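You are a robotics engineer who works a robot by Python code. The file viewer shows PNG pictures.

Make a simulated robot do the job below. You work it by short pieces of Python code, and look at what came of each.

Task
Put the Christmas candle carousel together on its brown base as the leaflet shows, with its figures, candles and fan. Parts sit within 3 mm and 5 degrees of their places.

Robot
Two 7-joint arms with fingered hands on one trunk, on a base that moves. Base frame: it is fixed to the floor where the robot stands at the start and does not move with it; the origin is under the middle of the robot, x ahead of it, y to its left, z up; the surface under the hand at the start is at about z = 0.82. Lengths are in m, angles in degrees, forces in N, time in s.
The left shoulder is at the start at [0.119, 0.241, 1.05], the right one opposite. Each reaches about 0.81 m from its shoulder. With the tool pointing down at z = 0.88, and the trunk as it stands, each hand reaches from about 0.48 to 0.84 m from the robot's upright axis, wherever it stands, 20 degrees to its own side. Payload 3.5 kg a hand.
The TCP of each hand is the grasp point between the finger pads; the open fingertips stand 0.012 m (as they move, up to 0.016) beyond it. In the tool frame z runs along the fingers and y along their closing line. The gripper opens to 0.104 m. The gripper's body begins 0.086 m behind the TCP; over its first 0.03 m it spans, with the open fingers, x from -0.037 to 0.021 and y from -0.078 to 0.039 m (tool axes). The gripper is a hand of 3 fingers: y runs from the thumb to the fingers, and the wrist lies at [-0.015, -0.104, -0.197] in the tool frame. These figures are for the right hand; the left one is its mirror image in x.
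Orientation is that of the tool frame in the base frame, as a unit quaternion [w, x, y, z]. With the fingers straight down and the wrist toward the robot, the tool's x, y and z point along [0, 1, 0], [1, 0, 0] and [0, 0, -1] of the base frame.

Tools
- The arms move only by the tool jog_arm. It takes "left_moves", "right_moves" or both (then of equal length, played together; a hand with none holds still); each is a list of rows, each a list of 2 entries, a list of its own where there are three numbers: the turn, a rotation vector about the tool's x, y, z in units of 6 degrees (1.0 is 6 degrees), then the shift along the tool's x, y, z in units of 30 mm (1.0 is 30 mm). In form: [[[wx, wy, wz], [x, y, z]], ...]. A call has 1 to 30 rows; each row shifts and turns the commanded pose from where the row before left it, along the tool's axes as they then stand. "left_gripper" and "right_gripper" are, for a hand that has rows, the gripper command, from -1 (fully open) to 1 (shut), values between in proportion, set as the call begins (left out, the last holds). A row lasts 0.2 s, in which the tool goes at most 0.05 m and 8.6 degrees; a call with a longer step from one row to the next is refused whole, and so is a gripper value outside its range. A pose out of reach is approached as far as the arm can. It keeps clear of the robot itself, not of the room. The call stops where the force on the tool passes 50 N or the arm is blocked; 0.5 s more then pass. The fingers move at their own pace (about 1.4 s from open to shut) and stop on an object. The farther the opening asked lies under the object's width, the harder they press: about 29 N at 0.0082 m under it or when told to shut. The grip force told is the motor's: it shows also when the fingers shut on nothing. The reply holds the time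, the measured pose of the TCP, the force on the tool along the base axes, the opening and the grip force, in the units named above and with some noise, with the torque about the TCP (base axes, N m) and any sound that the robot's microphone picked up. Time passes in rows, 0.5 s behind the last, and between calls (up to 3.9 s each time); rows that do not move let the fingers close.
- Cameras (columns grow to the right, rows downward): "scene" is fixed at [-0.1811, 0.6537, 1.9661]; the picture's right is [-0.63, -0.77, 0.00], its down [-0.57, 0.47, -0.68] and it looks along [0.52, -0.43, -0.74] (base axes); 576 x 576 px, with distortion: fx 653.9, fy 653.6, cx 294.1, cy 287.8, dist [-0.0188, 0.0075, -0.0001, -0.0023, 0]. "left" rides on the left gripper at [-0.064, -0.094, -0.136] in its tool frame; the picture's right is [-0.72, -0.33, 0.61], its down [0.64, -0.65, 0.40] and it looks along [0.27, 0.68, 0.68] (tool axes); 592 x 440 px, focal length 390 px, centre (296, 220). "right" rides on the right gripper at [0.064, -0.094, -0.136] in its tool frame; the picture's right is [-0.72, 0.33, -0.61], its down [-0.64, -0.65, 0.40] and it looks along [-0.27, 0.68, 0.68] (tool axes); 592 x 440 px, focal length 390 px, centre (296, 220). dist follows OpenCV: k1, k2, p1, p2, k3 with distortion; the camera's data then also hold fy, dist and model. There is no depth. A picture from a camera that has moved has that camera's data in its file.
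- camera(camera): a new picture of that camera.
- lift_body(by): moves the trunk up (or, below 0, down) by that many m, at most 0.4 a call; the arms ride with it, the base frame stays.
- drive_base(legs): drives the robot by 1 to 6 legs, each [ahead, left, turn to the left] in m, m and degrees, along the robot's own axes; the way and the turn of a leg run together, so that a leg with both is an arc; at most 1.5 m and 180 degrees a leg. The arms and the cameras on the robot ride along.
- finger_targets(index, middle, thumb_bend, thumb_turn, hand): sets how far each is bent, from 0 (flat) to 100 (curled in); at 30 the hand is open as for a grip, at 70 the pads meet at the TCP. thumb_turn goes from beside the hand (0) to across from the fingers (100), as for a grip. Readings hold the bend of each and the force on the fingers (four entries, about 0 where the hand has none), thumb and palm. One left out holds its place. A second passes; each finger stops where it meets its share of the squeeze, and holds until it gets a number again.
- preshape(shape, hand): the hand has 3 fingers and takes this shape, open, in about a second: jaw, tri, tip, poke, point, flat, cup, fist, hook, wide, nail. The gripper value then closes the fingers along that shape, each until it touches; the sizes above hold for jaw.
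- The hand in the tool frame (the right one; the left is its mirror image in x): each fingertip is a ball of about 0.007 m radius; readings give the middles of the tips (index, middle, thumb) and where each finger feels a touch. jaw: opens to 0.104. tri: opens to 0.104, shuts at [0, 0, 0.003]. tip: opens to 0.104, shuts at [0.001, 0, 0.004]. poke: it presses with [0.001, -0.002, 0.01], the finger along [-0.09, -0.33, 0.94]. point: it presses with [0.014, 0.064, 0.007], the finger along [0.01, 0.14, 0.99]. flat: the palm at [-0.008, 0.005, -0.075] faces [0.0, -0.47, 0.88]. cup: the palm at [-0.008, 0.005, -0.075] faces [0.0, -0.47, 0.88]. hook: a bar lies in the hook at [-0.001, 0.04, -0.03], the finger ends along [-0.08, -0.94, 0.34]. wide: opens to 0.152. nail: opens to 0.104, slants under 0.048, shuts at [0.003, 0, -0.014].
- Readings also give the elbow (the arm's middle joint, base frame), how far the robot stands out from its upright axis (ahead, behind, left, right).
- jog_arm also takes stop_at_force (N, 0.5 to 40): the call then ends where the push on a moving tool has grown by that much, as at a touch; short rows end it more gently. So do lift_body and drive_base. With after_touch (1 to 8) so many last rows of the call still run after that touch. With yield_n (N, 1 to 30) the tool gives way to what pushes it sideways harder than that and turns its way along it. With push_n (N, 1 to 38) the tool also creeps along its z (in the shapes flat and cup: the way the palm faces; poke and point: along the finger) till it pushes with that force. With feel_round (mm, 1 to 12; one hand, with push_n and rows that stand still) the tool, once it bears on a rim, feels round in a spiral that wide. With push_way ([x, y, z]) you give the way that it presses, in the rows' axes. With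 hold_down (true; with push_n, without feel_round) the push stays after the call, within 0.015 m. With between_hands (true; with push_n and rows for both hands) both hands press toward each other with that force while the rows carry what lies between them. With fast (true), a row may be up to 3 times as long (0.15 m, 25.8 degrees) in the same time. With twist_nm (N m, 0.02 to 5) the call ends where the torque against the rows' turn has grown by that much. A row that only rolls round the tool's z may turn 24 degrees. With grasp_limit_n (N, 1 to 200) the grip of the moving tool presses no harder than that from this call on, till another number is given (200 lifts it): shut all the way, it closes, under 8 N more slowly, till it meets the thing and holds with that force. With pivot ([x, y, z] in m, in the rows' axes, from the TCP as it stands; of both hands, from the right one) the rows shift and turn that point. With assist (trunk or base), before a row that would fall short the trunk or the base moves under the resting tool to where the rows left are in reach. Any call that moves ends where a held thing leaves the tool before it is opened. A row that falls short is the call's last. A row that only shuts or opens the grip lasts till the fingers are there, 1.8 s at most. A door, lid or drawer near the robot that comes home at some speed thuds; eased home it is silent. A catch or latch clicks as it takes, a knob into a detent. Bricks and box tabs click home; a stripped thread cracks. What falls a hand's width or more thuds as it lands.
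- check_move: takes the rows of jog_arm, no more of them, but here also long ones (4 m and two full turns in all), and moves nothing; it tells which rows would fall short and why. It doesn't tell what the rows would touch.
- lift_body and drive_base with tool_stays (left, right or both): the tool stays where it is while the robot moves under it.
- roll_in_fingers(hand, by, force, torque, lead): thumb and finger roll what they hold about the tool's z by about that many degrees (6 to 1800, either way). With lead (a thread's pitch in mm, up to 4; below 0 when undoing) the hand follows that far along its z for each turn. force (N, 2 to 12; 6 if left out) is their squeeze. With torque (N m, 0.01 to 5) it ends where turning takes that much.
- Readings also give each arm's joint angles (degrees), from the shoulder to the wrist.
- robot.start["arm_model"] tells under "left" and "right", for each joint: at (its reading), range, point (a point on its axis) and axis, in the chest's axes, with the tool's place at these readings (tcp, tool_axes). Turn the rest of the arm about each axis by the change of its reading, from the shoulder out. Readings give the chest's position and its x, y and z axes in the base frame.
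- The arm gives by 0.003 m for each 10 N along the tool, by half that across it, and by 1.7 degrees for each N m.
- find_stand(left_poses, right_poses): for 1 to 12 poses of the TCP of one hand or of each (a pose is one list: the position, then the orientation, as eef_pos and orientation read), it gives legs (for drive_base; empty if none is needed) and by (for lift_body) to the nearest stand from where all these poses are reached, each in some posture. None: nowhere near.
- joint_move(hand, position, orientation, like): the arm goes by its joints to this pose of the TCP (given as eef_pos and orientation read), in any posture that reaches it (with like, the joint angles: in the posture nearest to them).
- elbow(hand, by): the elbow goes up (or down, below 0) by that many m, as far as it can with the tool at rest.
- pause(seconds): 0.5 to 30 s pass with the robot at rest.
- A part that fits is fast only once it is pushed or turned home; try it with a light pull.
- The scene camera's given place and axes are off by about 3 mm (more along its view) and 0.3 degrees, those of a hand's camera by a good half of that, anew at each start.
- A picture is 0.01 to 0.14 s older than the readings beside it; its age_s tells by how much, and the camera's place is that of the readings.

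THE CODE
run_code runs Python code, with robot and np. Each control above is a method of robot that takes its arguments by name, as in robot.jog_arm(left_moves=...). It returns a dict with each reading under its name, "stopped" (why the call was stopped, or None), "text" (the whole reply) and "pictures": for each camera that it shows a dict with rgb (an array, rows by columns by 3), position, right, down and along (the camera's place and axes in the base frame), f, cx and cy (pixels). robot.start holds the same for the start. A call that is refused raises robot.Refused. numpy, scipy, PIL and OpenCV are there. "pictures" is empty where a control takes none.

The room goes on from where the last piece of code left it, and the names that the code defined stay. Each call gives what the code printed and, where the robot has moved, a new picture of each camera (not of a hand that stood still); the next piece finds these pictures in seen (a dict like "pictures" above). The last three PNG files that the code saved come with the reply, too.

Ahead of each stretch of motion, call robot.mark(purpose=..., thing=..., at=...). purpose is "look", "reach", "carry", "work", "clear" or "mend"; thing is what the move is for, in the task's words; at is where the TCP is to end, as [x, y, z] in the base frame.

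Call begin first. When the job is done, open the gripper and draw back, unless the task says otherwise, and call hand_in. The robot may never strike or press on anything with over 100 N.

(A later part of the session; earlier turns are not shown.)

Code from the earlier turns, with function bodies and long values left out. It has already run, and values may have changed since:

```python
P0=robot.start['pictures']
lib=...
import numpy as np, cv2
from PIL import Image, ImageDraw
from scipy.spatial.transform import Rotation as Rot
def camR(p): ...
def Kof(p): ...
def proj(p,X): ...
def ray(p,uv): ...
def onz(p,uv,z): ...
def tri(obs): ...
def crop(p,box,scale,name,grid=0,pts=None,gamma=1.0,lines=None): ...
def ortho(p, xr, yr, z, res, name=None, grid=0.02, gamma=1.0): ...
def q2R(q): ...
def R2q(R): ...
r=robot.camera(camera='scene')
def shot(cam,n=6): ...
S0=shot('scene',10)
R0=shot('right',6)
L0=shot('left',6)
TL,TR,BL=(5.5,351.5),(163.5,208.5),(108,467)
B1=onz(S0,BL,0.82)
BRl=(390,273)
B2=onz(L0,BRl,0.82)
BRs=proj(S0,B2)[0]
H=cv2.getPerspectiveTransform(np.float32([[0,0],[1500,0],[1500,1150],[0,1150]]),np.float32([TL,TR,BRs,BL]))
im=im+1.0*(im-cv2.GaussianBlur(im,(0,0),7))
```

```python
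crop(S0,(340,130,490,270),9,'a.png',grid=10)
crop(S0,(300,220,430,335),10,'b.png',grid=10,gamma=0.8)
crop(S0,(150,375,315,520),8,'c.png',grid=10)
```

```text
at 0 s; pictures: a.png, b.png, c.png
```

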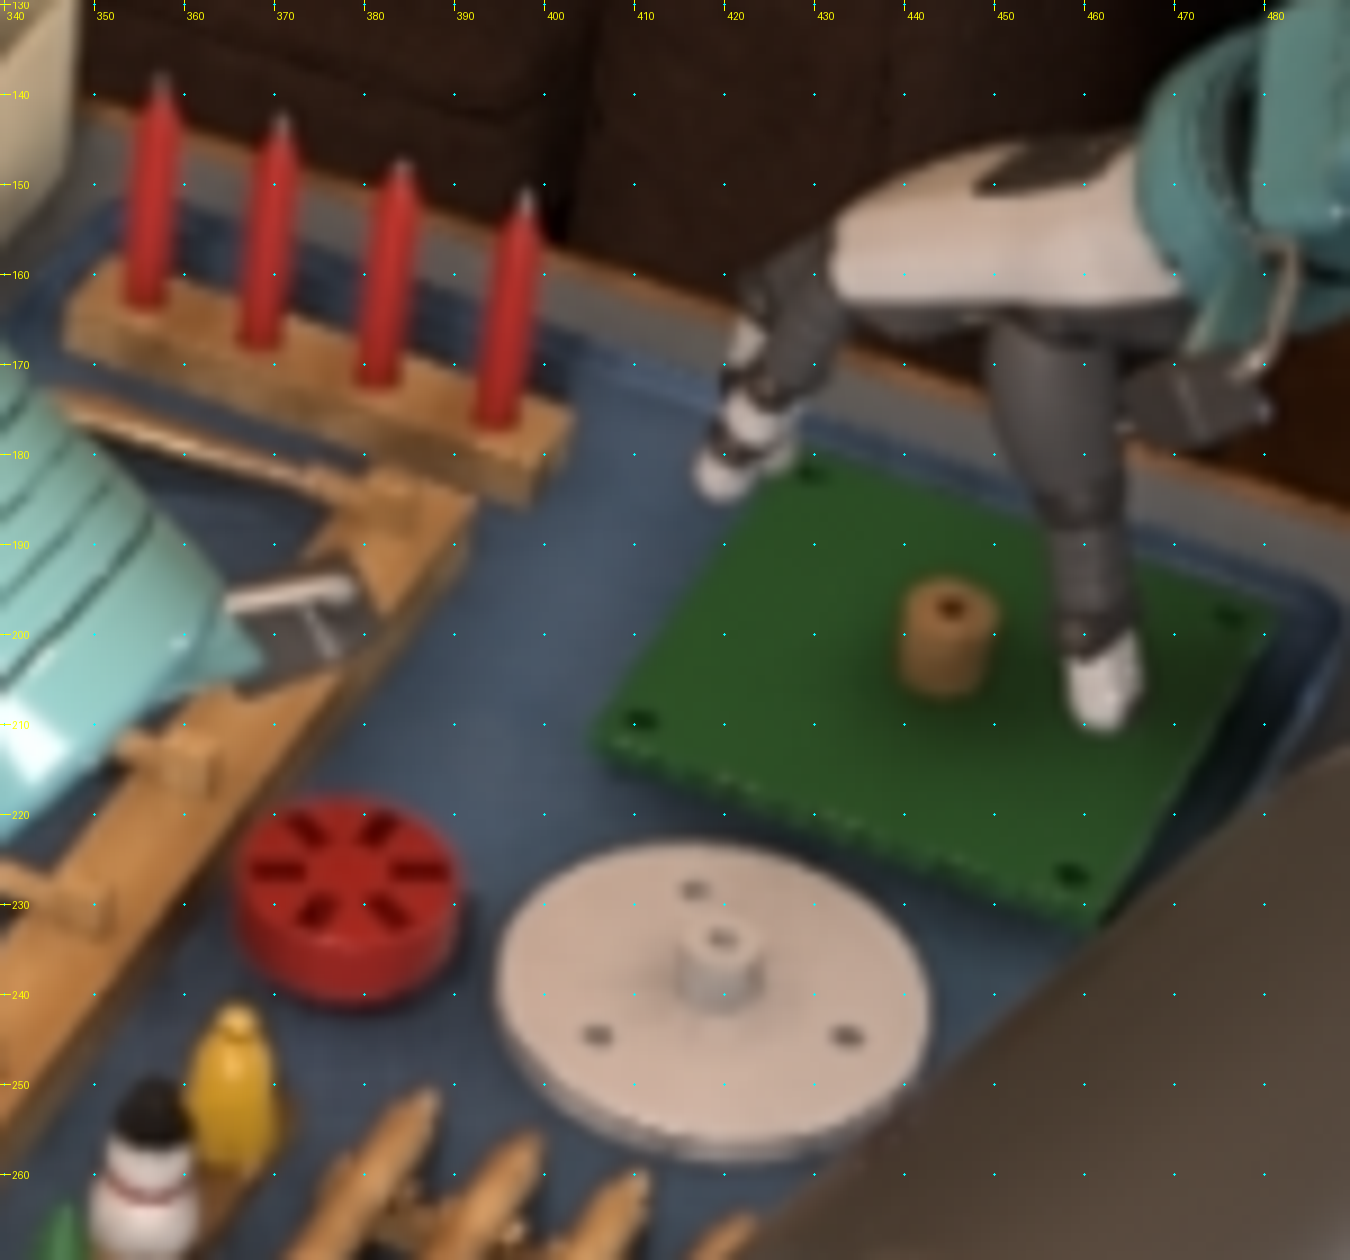

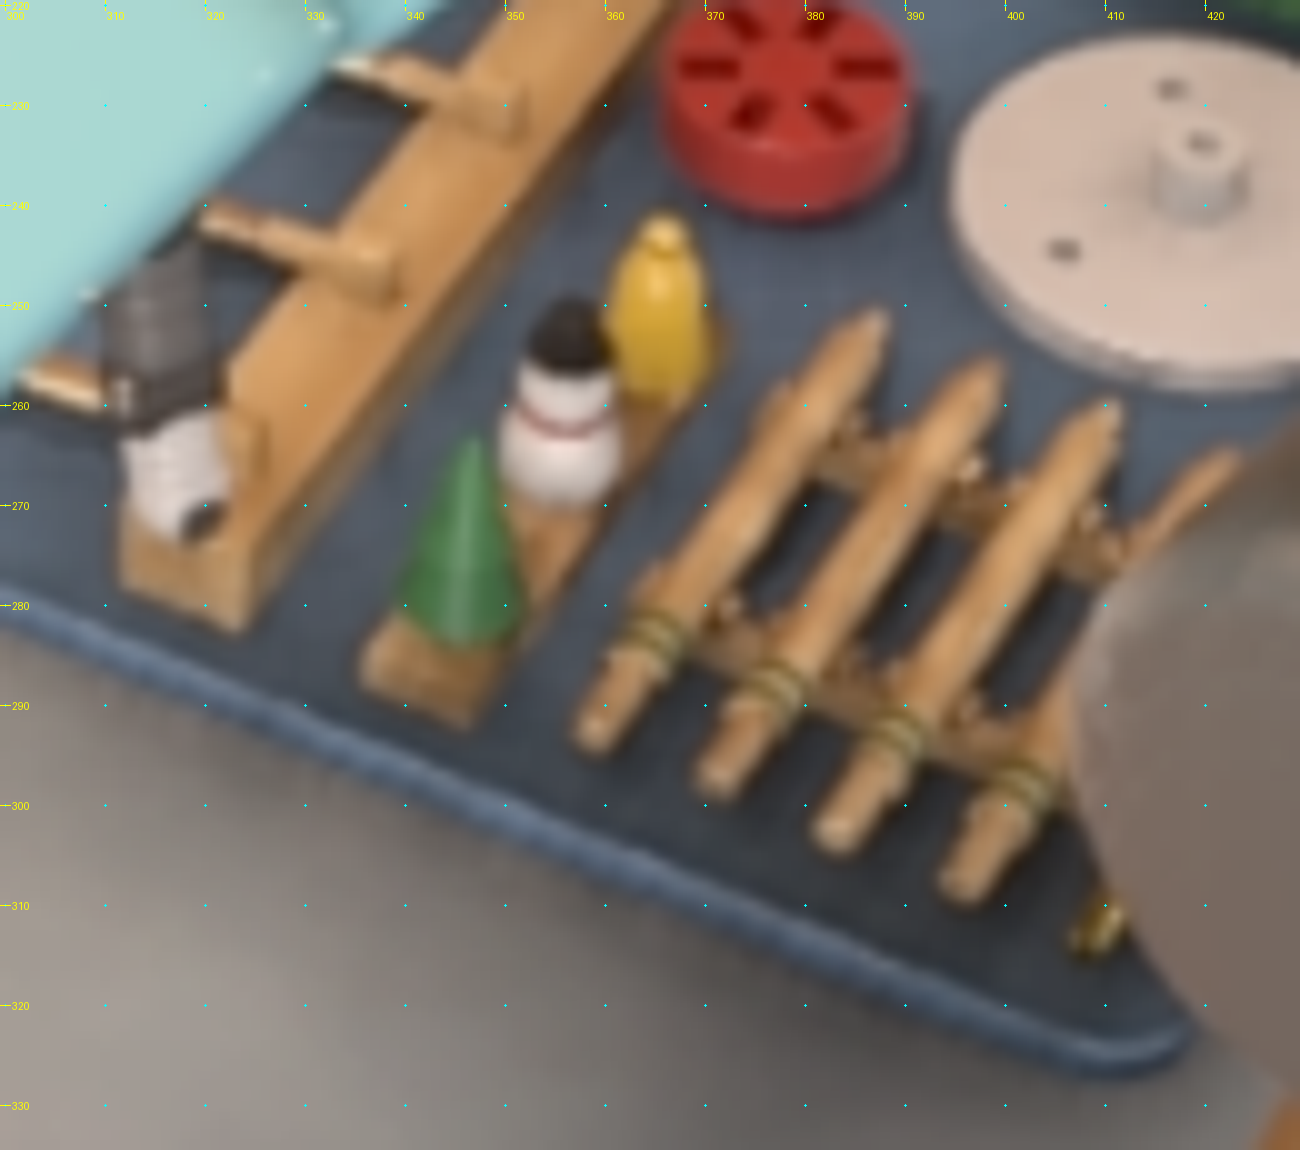

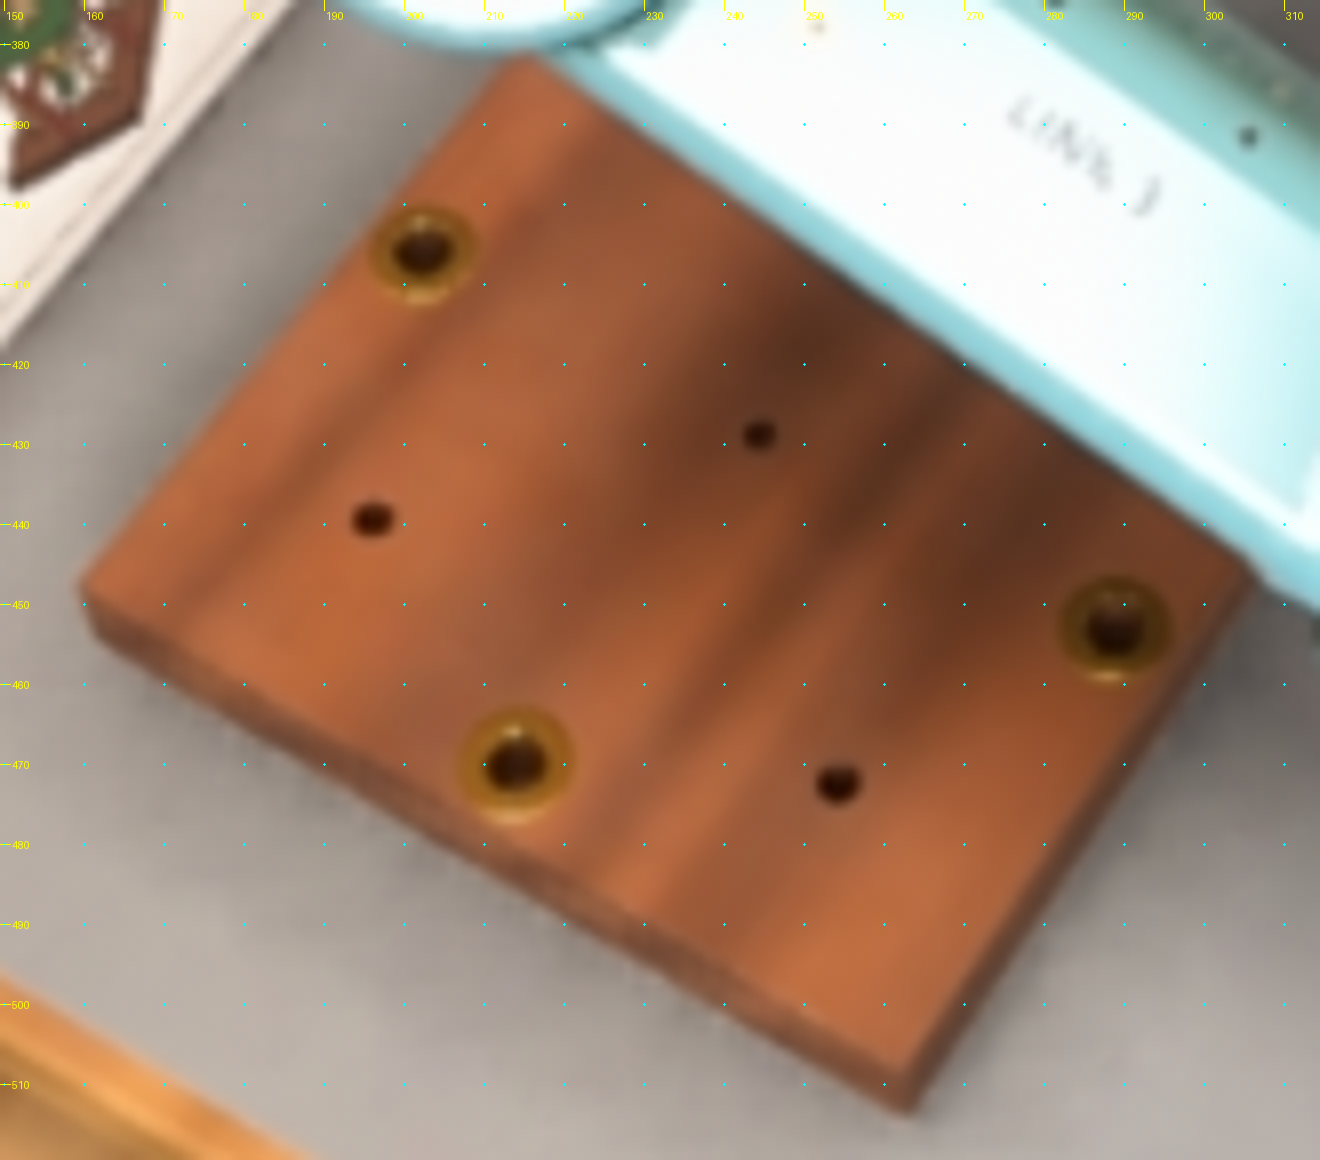

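```python
crop(R0,(130,180,310,410),6,'a.png',grid=10)
crop(R0,(0,130,180,440),4.5,'b.png',grid=10)
crop(R0,(0,0,250,200),6,'c.png',grid=10)
```

```text
at 0 s; pictures: a.png, b.png, c.png
```

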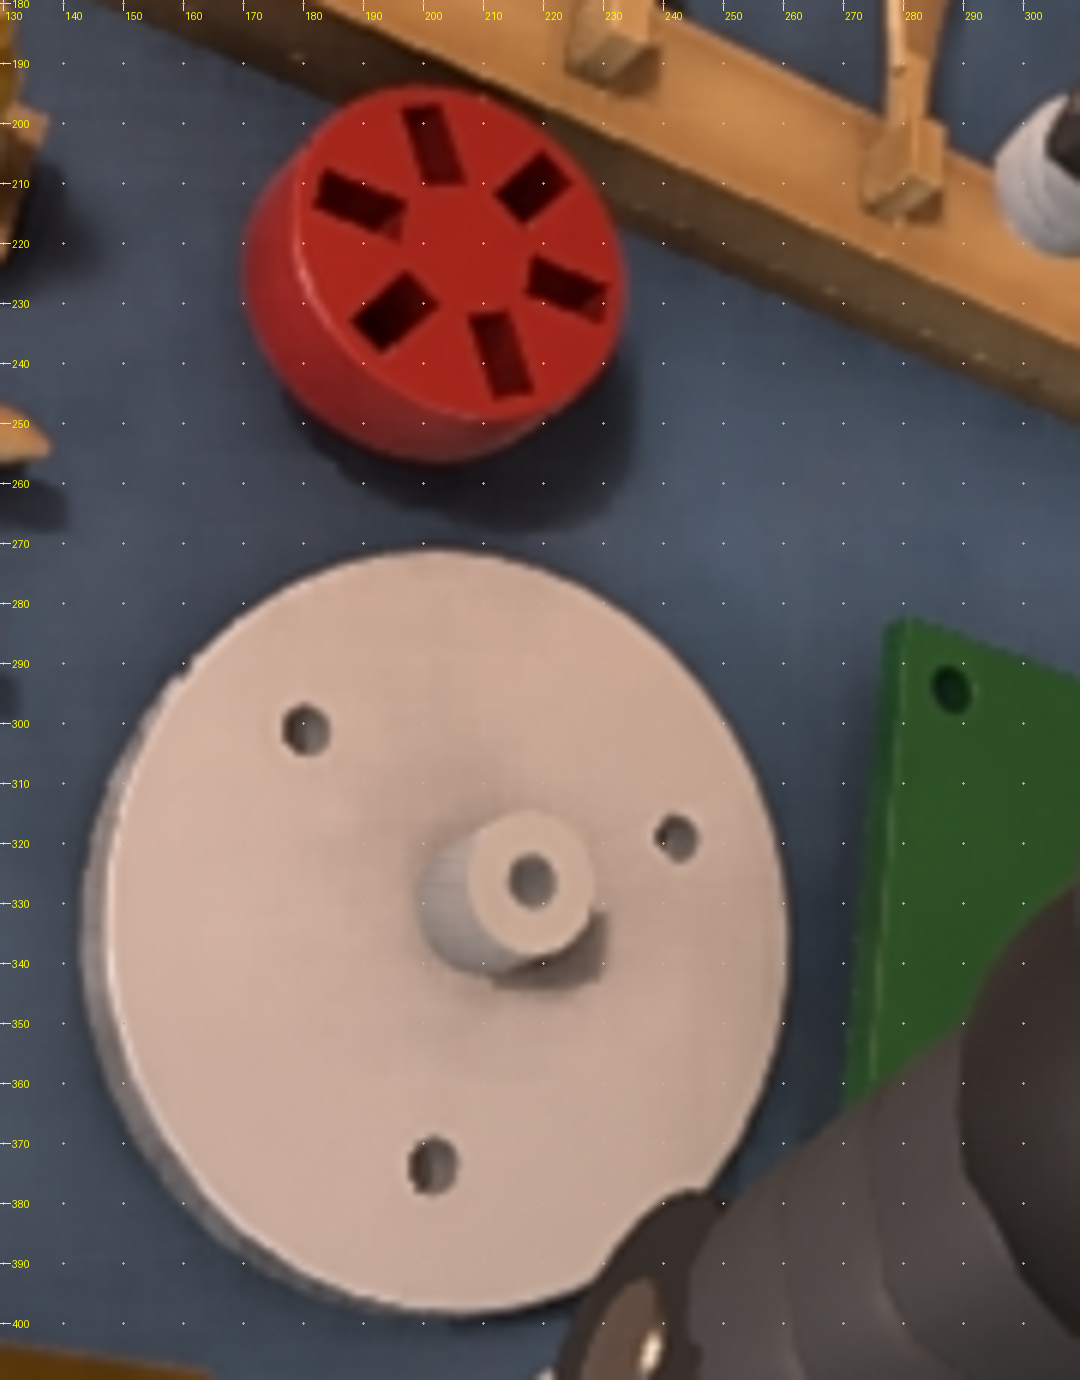

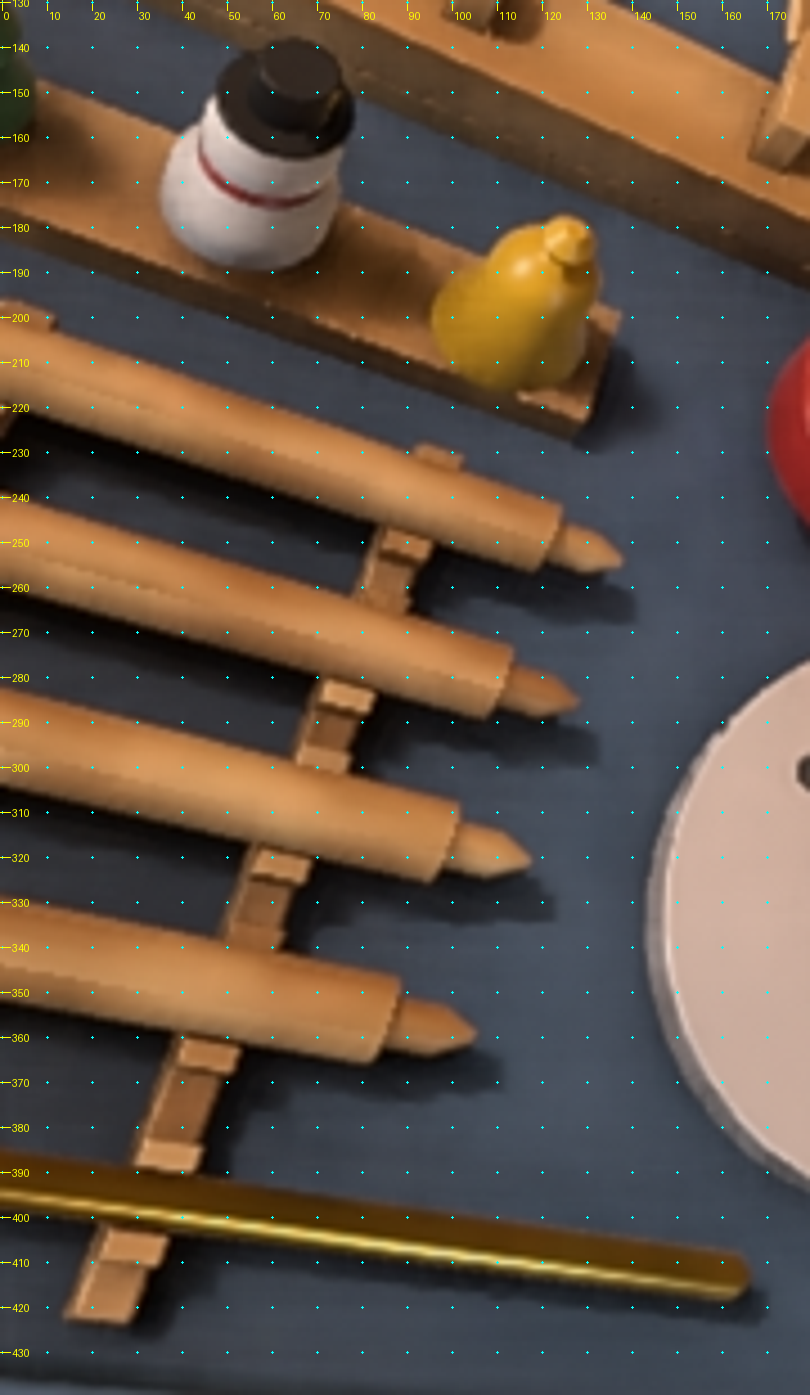

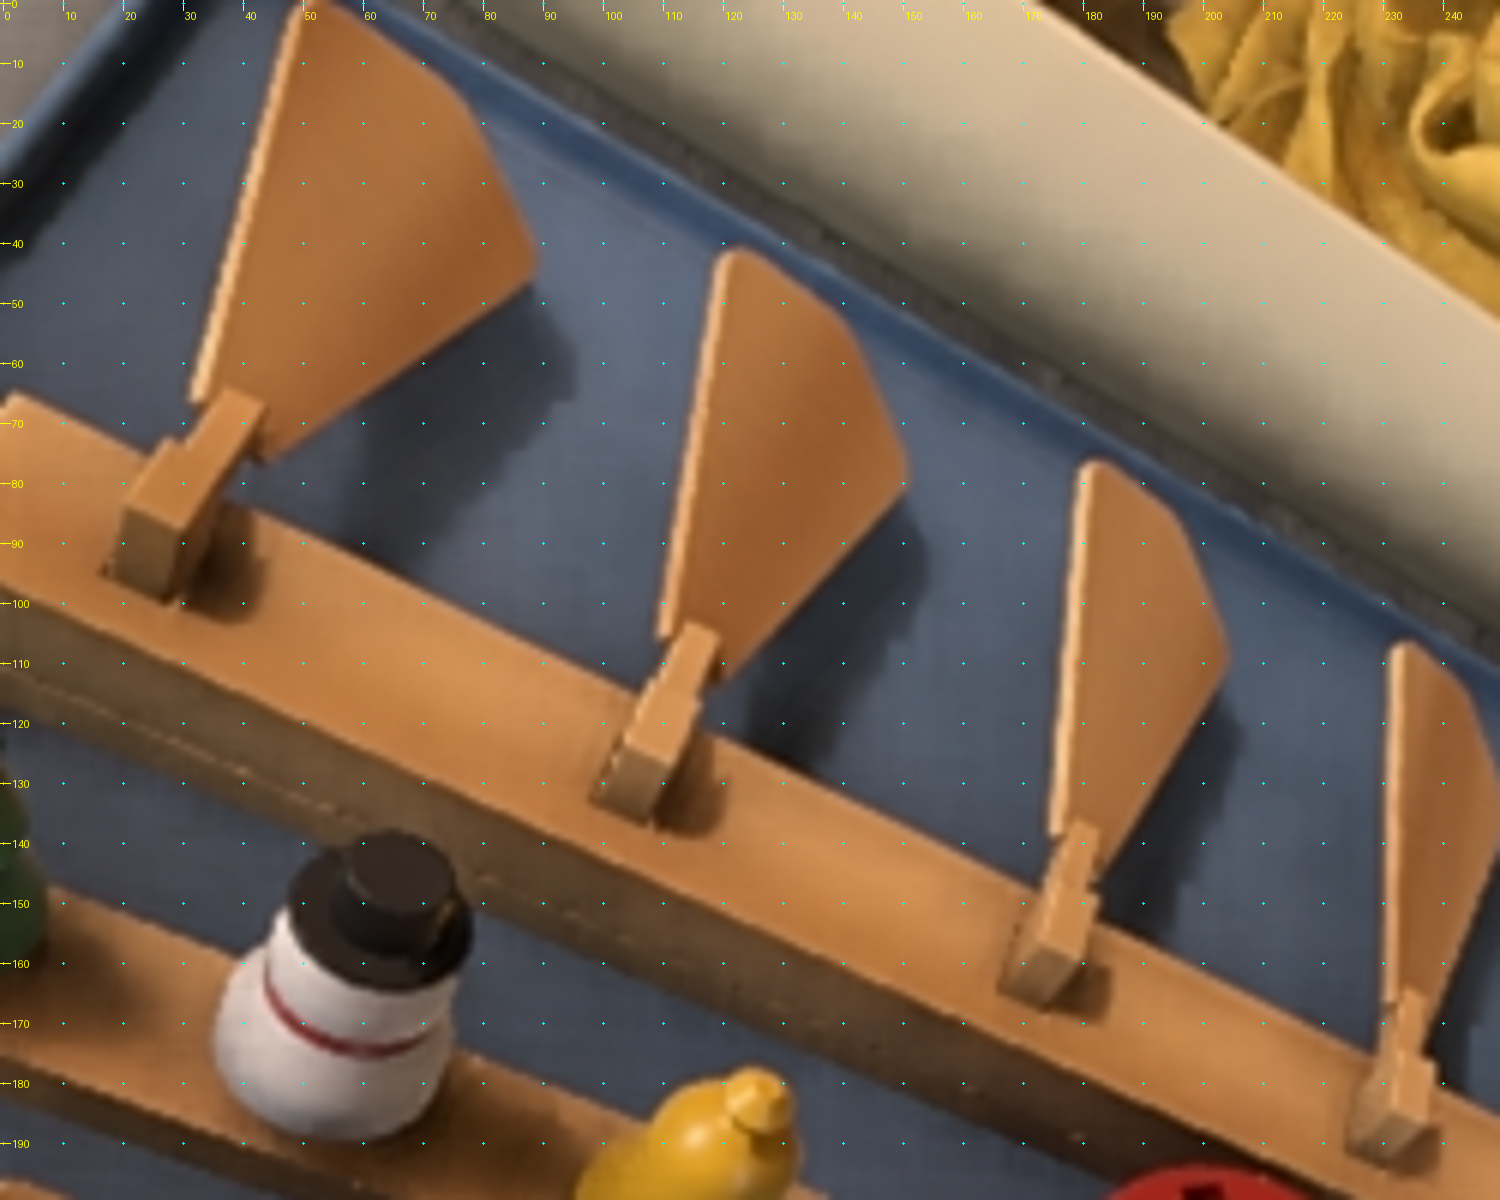

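```python
M={'disc_hA':((405.8,244.5),(180.5,301.2)),'disc_hB':((416.7,228.4),(242.2,319.1)),'disc_hC':((433.6,244.7),(201.6,373.7)),
'disc_boss':((419.8,233.9),(218.2,326.3)),'roof_h':((410.6,209.5),(288.0,294.4)),'hub_c':((378.1,226.2),(207.0,220.6)),
'post1tip':((387.5,250.5),(137.8,254.3)),'post2tip':((399,255),(128,285.5)),'post3tip':((410.8,259.3),(117.5,320.6)),'post4tip':((423,264),(105.5,359.5)),
'bell_top':((365.7,242),(126,181)),'snow_top':((356.7,251),(66.3,144.7))}
for k,(a,b) in M.items():
    X,e=tri([(S0,a),(R0,b)]); print(k,X,e)
for z in (0.838,0.84,0.845):
    pts=onz(S0,[(244.4,428.8),(196.1,439.5),(254.3,472.4),(202.3,406),(214,470),(288.8,453.3),(159.3,447.5),(262.8,508.5)],z); print(z,pts)
print(robot.start['text'])
```

```text
disc_hA [ 0.5552 -0.3146  0.831 ] [array([0.7, 0.7]), array([ 1. , -2.3])]
disc_hB [ 0.5803 -0.3807  0.8296] [array([0.6, 0.6]), array([ 0.9, -1.9])]
disc_hC [ 0.5099 -0.3678  0.8323] [array([0.8, 0.4]), array([ 0.5, -2.7])]
disc_boss [ 0.5487 -0.3548  0.8485] [array([0.6, 0.6]), array([ 0.8, -2.2])]
roof_h [ 0.6376 -0.416   0.8358] [array([0.3, 0.6]), array([ 0.9, -1.3])]
hub_c [ 0.6301 -0.2862  0.8565] [array([0.3, 0.6]), array([ 1.1, -1.2])]
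post1tip [ 0.5623 -0.2552  0.8412] [array([0.6, 0.7]), array([ 1.3, -2.1])]
post2tip [ 0.533  -0.2659  0.8415] [array([0.7, 0.6]), array([ 1.2, -2.4])]
post3tip [ 0.5035 -0.2769  0.8427] [array([0.8, 0.6]), array([ 1.1, -3.1])]
post4tip [ 0.4736 -0.2878  0.8434] [array([0.8, 0.5]), array([ 0.8, -3.1])]
bell_top [ 0.5929 -0.206   0.8769] [array([0.5, 0.8]), array([ 1.6, -1.9])]
snow_top [ 0.5744 -0.1574  0.8911] [array([0.4, 0.7]), array([ 1.5, -1.7])]
0.838 [[0.3895 0.3112 0.838 ]
 [0.4297 0.3971 0.838 ]
 [0.3036 0.3516 0.838 ]
 [0.4848 0.3456 0.838 ]
 [0.3551 0.4068 0.838 ]
 [0.2934 0.2774 0.838 ]
 [0.4599 0.4611 0.838 ]
 [0.2382 0.3819 0.838 ]]
0.84 [[0.3884 0.3118 0.84  ]
 [0.4286 0.3976 0.84  ]
 [0.3028 0.3522 0.84  ]
 [0.4836 0.3462 0.84  ]
 [0.3542 0.4072 0.84  ]
 [0.2925 0.2781 0.84  ]
 [0.4588 0.4614 0.84  ]
 [0.2374 0.3824 0.84  ]]
0.845 [[0.3859 0.3133 0.845 ]
 [0.4259 0.3987 0.845 ]
 [0.3006 0.3535 0.845 ]
 [0.4807 0.3475 0.845 ]
 [0.3518 0.4083 0.845 ]
 [0.2904 0.2797 0.845 ]
 [0.4559 0.4623 0.845 ]
 [0.2356 0.3836 0.845 ]]
clock: 0.0
left_eef_pos: [0.4558, 0.1226, 1.1578]
left_orientation: [0.001, 0.707, 0.707, 0.0]
left_ft_force: [-0.2, 0.4, 0.3]
left_moment: [-0.02, 0.04, 0.03]
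left_gripper_width: 0.1036
left_finger_force: 0.1
left_shape: jaw
left_bend: [30.0, 30.0, 30.0, 97.0]
left_finger forces: [0.0, 0.0, 0.0, 0.0, 0.0, 0.0]
left_fingertips: [[-0.0065, 0.0582, 0.002], [0.0108, 0.0586, 0.0039], [0.0006, -0.0599, 0.0027]]
left_joint angles: [137.0, 30.7, -62.2, 105.7, 91.5, -115.2, 74.0]
left_elbow: [0.3458, 0.3733, 1.2032]
right_eef_pos: [0.4752, -0.3078, 1.0517]
right_orientation: [0.0, 0.707, 0.707, 0.001]
right_ft_force: [0.7, 1.0, 0.5]
right_moment: [0.01, -0.04, 0.02]
right_gripper_width: 0.1037
right_finger_force: 0.0
right_shape: jaw
right_bend: [30.0, 30.0, 30.0, 97.0]
right_finger forces: [0.0, 0.1, 0.0, 0.0, 0.1, 0.0]
right_fingertips: [[0.0072, 0.0578, 0.0037], [-0.0105, 0.059, 0.0047], [0.0006, -0.0589, 0.0021]]
right_joint angles: [94.9, 59.4, -29.5, 122.2, 78.4, -115.2, 47.8]
right_elbow: [0.2872, -0.4913, 1.0415]
trunk travel left (down, up): [-0.15, 0.604]
robot x, y, heading: [0.0019, 0.0009, 0.2]
stands out: [0.552, 0.24, 0.443, 0.57]
chest position: [0.1008, -0.0002, 1.0555]
chest axes: [[0.9606, 0.0, -0.2779], [0.0, 1.0, 0.0], [0.2779, 0.0, 0.9606]]
at 0 s; pictures: none, as the robot has not moved
```

```python
lib2 = r'''
AM=robot.start['arm_model']
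def rotv(v): return Rot.from_rotvec(v).as_matrix()
def Rx(a): return rotv(np.radians([a,0,0]))
def Ry(a): return rotv(np.radians([0,a,0]))
def Rz(a): return rotv(np.radians([0,0,a]))
def _rod(k,a):
    K=np.array([[0,-k[2],k[1]],[k[2],0,-k[0]],[-k[1],k[0],0]]); return np.eye(3)+np.sin(a)*K+(1-np.cos(a))*K@K
_A={}
for h in ('left','right'):
    m=AM[h]; ax=np.array(m['axis']); ax/=np.linalg.norm(ax,axis=1,keepdims=True)
    _A[h]=dict(at=np.array(m['at']),rng=np.array(m['range']),pt=np.array(m['point']),ax=ax,tcp=np.array(m['tcp']),R=Rot.from_matrix(np.array(m['tool_axes']).T).as_matrix())
def fk(h,q,full=False):
    m=_A[h]; R=np.eye(3); t=np.zeros(3); P=[];AX=[]
    for i in range(7):
        P.append(R@m['pt'][i]+t); AX.append(R@m['ax'][i])
        Ri=_rod(m['ax'][i],np.radians(q[i]-m['at'][i])); ti=m['pt'][i]-Ri@m['pt'][i]
        t=R@ti+t; R=R@Ri
    if full: return R@m['tcp']+t,R@m['R'],np.array(P),np.array(AX)
    return R@m['tcp']+t,R@m['R']
def ik(h,p,R,q0,chest,iters=60,wmid=0.0):
    cp,cR=chest; pc=cR.T@(np.array(p)-cp); Rc=cR.T@R; q=np.array(q0,float); rng=_A[h]['rng']
    for it in range(iters):
        tp,tR,P,AX=fk(h,q,True)
        e=np.r_[pc-tp,0.2*Rot.from_matrix(Rc@tR.T).as_rotvec()]
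        J=np.vstack([np.cross(AX,tp-P).T,0.2*AX.T])
        if np.linalg.norm(e)<2e-4 and (wmid==0 or it>25): break
        act=np.ones(7)
        for k in range(2):
            Ja=J*act; Ji=Ja.T@np.linalg.inv(Ja@Ja.T+1e-4*np.eye(6)); dq=Ji@e
            if wmid and it<25:
                x=(q-rng.mean(1))/(np.ptp(rng,axis=1)/2); dq+=act*((np.eye(7)-Ji@Ja)@(-wmid*x**5))
            blocked=((q<=rng[:,0]+1e-6)&(dq<0))|((q>=rng[:,1]-1e-6)&(dq>0))
            if not blocked.any(): break
            act[blocked]=0
        dq=np.degrees(dq); mx=np.abs(dq).max()
        if mx>20: dq*=20/mx
        q=np.clip(q+dq,rng[:,0],rng[:,1])
    tp,tR=fk(h,q); err=np.linalg.norm(np.r_[pc-tp,0.2*Rot.from_matrix(Rc@tR.T).as_rotvec()])
    return q,err
def margin(h,q): rng=_A[h]['rng']; return np.minimum(q-rng[:,0],rng[:,1]-q)
TH=19.7
U=Rz(TH)[:,0]; V=Rz(TH)[:,1]; Z=np.array([0,0,1.])
def uv(p): p=np.array(p); return np.stack([p@U,p@V,p[...,2]],-1)
def xy(u,v,z): return u*U+v*V+z*Z
RD=np.array([[0,1,0],[1,0,0],[0,0,-1.]]).T
def tool(yaw,ty=0,tx=0):
    # yaw: heading of tool y (world deg); tx: roll about tool x (first); ty: then tilt about tool y (+ : fingers lean to tool +x)
    return Rz(yaw)@RD@Rx(tx)@Ry(ty)
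'''
open('lib2.py','w').write(lib2); exec(lib2)
st=robot.start
chest0=(np.array(st['chest position']),np.array(st['chest axes']).T)
for h in ('left','right'):
    tp,tR,P,AX=fk(h,st[h+'_joint angles'],True); print(chest0[0]+chest0[1]@tp, chest0[0]+chest0[1]@P[3])
    print(fk(h,[0]*7,True))
C=np.array([0.3885,0.3118,0.84]); print(uv(C))
for n,px,z in [('sp_end',(408,313.5),0.84),('p1b',(358.8,293),0.842),('p4b',(395.5,308),0.842),('c1',(394.5,176),0.845),('c4',(355.4,162.5),0.845),('roof',(445.2,197),0.86),('tree',(346.6,263),0.90),('edge',(349,481),0.82),('edge2',(434,327),0.82),('edge3',(507,194),0.82),('edge4',(293,575),0.82)]:
    print(n,uv(onz(S0,px,z)))
print('sp top',uv(onz(R0,(166,413),0.84)))
print('post dia',np.linalg.norm(onz(R0,(88.3,346.3),0.842)-onz(R0,(82,365.8),0.842)), 'rod',np.linalg.norm(onz(R0,(160.5,407),0.84)-onz(R0,(159,418.3),0.84)))
for pose in ([0.55,-0.35,0.86,0,0.707,0.707,0],[0.87,-0.48,0.9,0,0.707,0.707,0],[0.42,-0.25,0.84,0,0.707,0.707,0]):
    r=robot.find_stand(right_poses=[pose]); print(r['text'])
```

```text
[0.457  0.1234 1.1572] [0.3468 0.3725 1.2011]
(array([-0.0156,  0.2253, -0.8003]), array([[-0.0001,  0.7987, -0.6017],
       [ 1.    ,  0.0001, -0.0001],
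       [-0.0001, -0.6017, -0.7987]]), array([[ 0.02  ,  0.1735,  0.    ],
       [ 0.02  ,  0.2405,  0.    ],
       [ 0.02  ,  0.2405, -0.0904],
       [ 0.0487,  0.2405, -0.3016],
       [ 0.0199,  0.2405, -0.3907],
       [ 0.0198,  0.2405, -0.58  ],
       [ 0.0197,  0.2405, -0.635 ]]), array([[ 0.    , -1.    ,  0.    ],
       [ 1.    ,  0.    ,  0.    ],
       [-0.    ,  0.0001,  1.    ],
       [ 0.    , -1.    ,  0.0001],
       [ 0.    ,  0.0001,  1.    ],
       [ 0.0001, -1.    ,  0.0001],
       [-0.0001,  0.0001,  1.    ]]))
[ 0.4768 -0.3086  1.0507] [ 0.2874 -0.4931  1.0421]
(array([-0.0154, -0.2255, -0.8003]), array([[ 0.0001,  0.7986, -0.6019],
       [ 1.    , -0.0001,  0.    ],
       [-0.    , -0.6019, -0.7986]]), array([[ 0.02  , -0.1735,  0.    ],
       [ 0.02  , -0.2405,  0.    ],
       [ 0.02  , -0.2405, -0.0905],
       [ 0.0487, -0.2405, -0.3016],
       [ 0.02  , -0.2406, -0.3907],
       [ 0.0199, -0.2405, -0.58  ],
       [ 0.0199, -0.2405, -0.635 ]]), array([[ 0.    , -1.    ,  0.    ],
       [-1.    ,  0.    , -0.0001],
       [ 0.    , -0.    , -1.    ],
       [ 0.0001, -1.    ,  0.    ],
       [ 0.0001, -0.0001, -1.    ],
       [ 0.    , -1.    ,  0.    ],
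       [-0.    , -0.    , -1.    ]]))
[0.4709 0.1626 0.84  ]
sp_end [ 0.3186 -0.2717  0.84  ]
p1b [ 0.4417 -0.2684  0.842 ]
p4b [ 0.3493 -0.2704  0.842 ]
c1 [ 0.5544 -0.7044  0.845 ]
c4 [ 0.6751 -0.7032  0.845 ]
roof [ 0.3953 -0.674   0.86  ]
tree [ 0.4878 -0.2877  0.9   ]
edge [0.2482 0.1452 0.82  ]
edge2 [ 0.2564 -0.2821  0.82  ]
edge3 [ 0.2666 -0.823   0.82  ]
edge4 [0.25   0.3454 0.82  ]
sp top [ 0.3166 -0.4902  0.84  ]
post dia 0.014576130367368639 rod 0.008278530452937508
legs: []
by: 0.0
legs: [[0.15, -0.375, 0.0], [0.0, 0.0, 15.0]]
by: 0.0
legs: []
by: 0.1
at 0 s; pictures: scene
```

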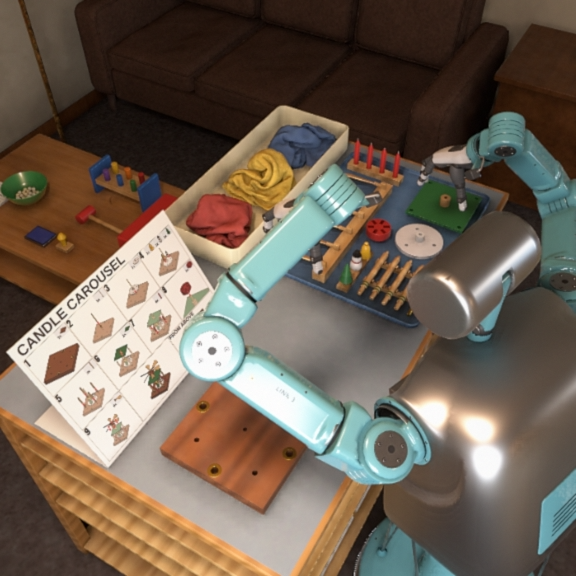

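```python
import time
Rf=np.array([[0,1,0],[0.6019,0,0.7986],[0.7986,0,-0.6019]]).T  # hand axis straight ahead
for z in (0.95,1.05,1.15,1.25,1.35,1.5):
    out=[]
    for x in (0.80,0.82,0.84,0.86,0.88,0.90,0.92,0.94):
        r=robot.find_stand(right_poses=[[x,-0.225,z-0.035]+R2q(Rf)])
        out.append((x,'L' if r.get('legs') else '',r.get('by')))
    print(z,out)
crop(S0,(330,440,576,576),5,'a.png',grid=10,gamma=0.7)
for z in (0.05,0.15,0.25,0.3): print(z,uv(onz(S0,[(353.5,570),(360,548),(385,521)],z)))
```

```text
0.95 [(0.8, '', 0.0), (0.82, '', -0.1), (0.84, '', -0.1), (0.86, '', -0.1), (0.88, 'L', 0.0), (0.9, 'L', 0.0), (0.92, 'L', 0.0), (0.94, 'L', 0.0)]
1.05 [(0.8, '', 0.0), (0.82, '', -0.1), (0.84, '', -0.1), (0.86, 'L', 0.0), (0.88, 'L', 0.0), (0.9, 'L', 0.0), (0.92, 'L', 0.0), (0.94, 'L', 0.1)]
1.15 [(0.8, '', 0.0), (0.82, 'L', 0.0), (0.84, 'L', 0.0), (0.86, 'L', 0.0), (0.88, 'L', 0.0), (0.9, 'L', 0.1), (0.92, 'L', 0.0), (0.94, 'L', 0.1)]
1.25 [(0.8, 'L', 0.0), (0.82, 'L', 0.1), (0.84, 'L', 0.1), (0.86, 'L', 0.1), (0.88, 'L', 0.1), (0.9, 'L', 0.1), (0.92, 'L', 0.1), (0.94, 'L', 0.1)]
1.35 [(0.8, 'L', 0.1), (0.82, 'L', 0.1), (0.84, 'L', 0.1), (0.86, 'L', 0.1), (0.88, 'L', 0.1), (0.9, 'L', 0.1), (0.92, 'L', 0.2), (0.94, 'L', 0.1)]
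1.5 [(0.8, 'L', 0.2), (0.82, 'L', 0.3), (0.84, 'L', 0.4), (0.86, 'L', 0.3), (0.88, 'L', 0.3), (0.9, 'L', 0.4), (0.92, 'L', 0.3), (0.94, 'L', 0.3)]
0.05 [[ 0.2433  0.0226  0.05  ]
 [ 0.256  -0.0428  0.05  ]
 [ 0.2285 -0.1533  0.05  ]]
0.15 [[ 0.2332  0.0567  0.15  ]
 [ 0.2453 -0.0053  0.15  ]
 [ 0.2192 -0.11    0.15  ]]
0.25 [[ 0.2231  0.0908  0.25  ]
 [ 0.2345  0.0323  0.25  ]
 [ 0.2099 -0.0667  0.25  ]]
0.3 [[ 0.218   0.1079  0.3   ]
 [ 0.2291  0.051   0.3   ]
 [ 0.2052 -0.0451  0.3   ]]
at 0 s; pictures: scene, a.png
```

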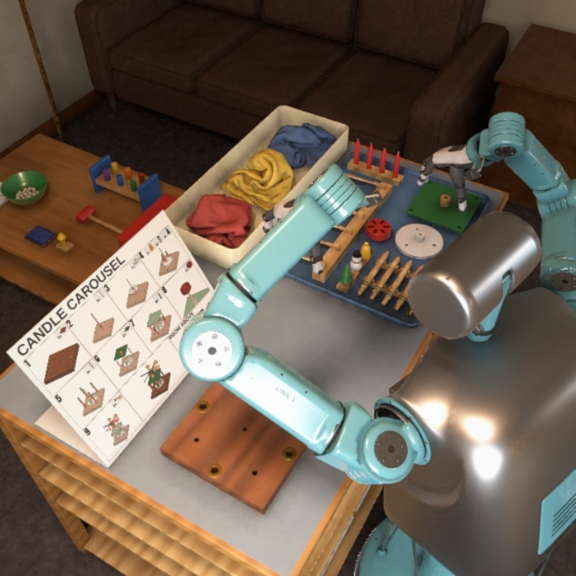

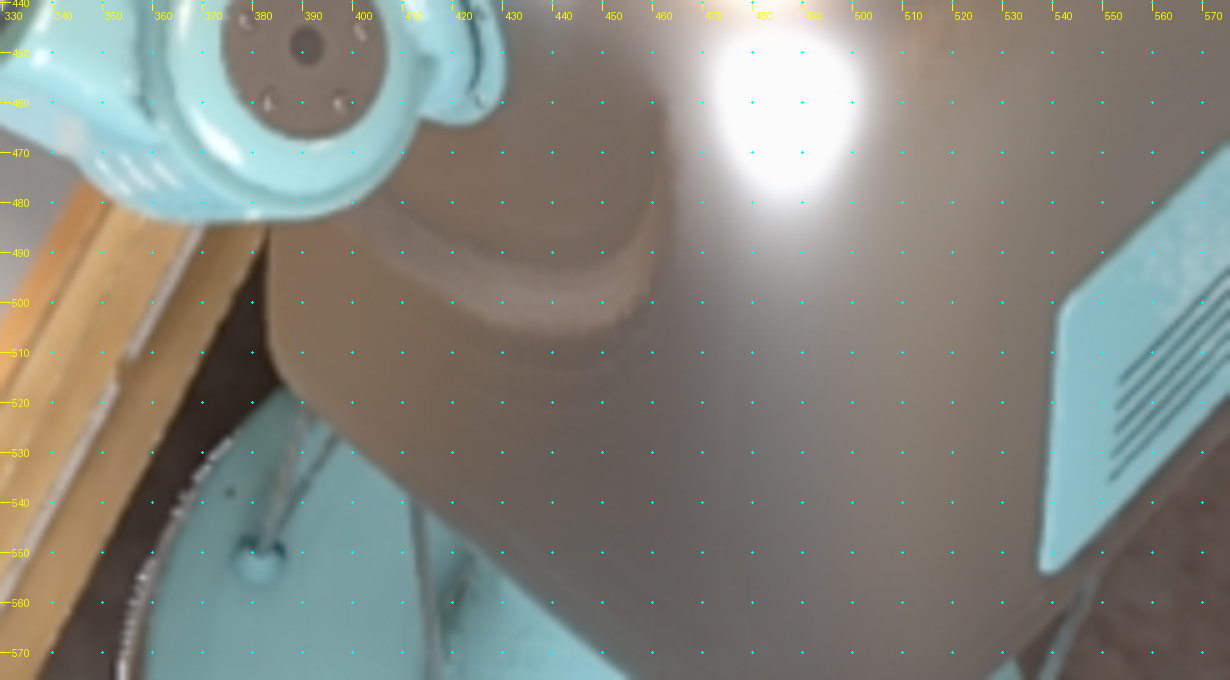

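```python
lib3=r'''
def hand_caps(h='right',w=0.02):
    s=1 if h=='right' else -1
    g=w/2
    Cs=[((0.006,0.007+g,0.003),(0.008,0.025+0.7*g,-0.025),0.008),((0.008,0.025+0.7*g,-0.025),(0.012,0.036+0.3*g,-0.06),0.011),((0.012,0.036+0.3*g,-0.06),(0.011,0.026,-0.095),0.012),
        ((-0.011,0.007+g,0.004),(-0.012,0.025+0.7*g,-0.025),0.008),((-0.012,0.025+0.7*g,-0.025),(-0.014,0.036+0.3*g,-0.06),0.011),((-0.014,0.036+0.3*g,-0.06),(-0.014,0.026,-0.095),0.012),
        ((0,-0.008-g,0.003),(0,-0.022-0.7*g,-0.03),0.009),((0,-0.022-0.7*g,-0.03),(0.002,-0.036-0.3*g,-0.07),0.012),((0.002,-0.036-0.3*g,-0.07),(0.002,-0.04,-0.115),0.02),
        ((-0.008,0.012,-0.105),(-0.01,-0.045,-0.12),0.029),((-0.01,-0.035,-0.125),(-0.015,-0.07,-0.155),0.036),((-0.015,-0.07,-0.155),(-0.015,-0.104,-0.197),0.048),
        ((0.064,-0.094,-0.136),(0.068,-0.108,-0.15),0.022),((0.068,-0.108,-0.15),(0.01,-0.09,-0.175),0.015)]
    f=np.array([s,1,1])
    return [(np.array(a)*f,np.array(b)*f,r) for a,b,r in Cs]
def caps2sph(Cs,step=0.008):
    P=[];r=[]
    for a,b,rr in Cs:
        n=max(2,int(np.linalg.norm(np.array(b)-a)/max(step,rr*0.6))+1)
        P+=list(np.linspace(a,b,n)); r+=[rr]*n
    return np.array(P),np.array(r)
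def draw_sph(p,P,r,box,scale,name):
    im=crop(p,box,scale,None); d=ImageDraw.Draw(im); uv_=proj(p,P); dep=(P-p['position'])@p['along']
    for (u,v),rr,dd in zip(uv_,r,dep):
        if dd<0.03: continue
        x,y=(u+.5-box[0])*scale,(v+.5-box[1])*scale; s=rr*p['f']/dd*scale; d.ellipse([x-s,y-s,x+s,y+s],outline=(255,255,0))
    im.save(name)
def dist_cap(P,r,a,b,rr):
    a=np.array(a,float);b=np.array(b,float);ab=b-a; t=np.clip((P-a)@ab/max(ab@ab,1e-12),0,1)
    return np.linalg.norm(P-a-t[:,None]*ab,axis=1)-r-rr
def dist_box(P,r,c,R,hs):
    q=np.abs((P-c)@R)-hs; return np.linalg.norm(np.maximum(q,0),axis=1)+np.minimum(q.max(1),0)-r
'''
open('lib3.py','w').write(lib3); exec(lib3)
P,r=caps2sph(hand_caps('right',0.104))
Rt=q2R(st['right_orientation']); pt=np.array(st['right_eef_pos'])
draw_sph(S0,P@Rt.T+pt,r,(400,100,560,230),8,'a.png')
draw_sph(R0,P@Rt.T+pt,r,(0,0,592,440),2,'b.png')
crop(S0,(400,100,560,230),8,'c.png',gamma=0.8)
```

```text
at 0 s; pictures: a.png, b.png, c.png
```

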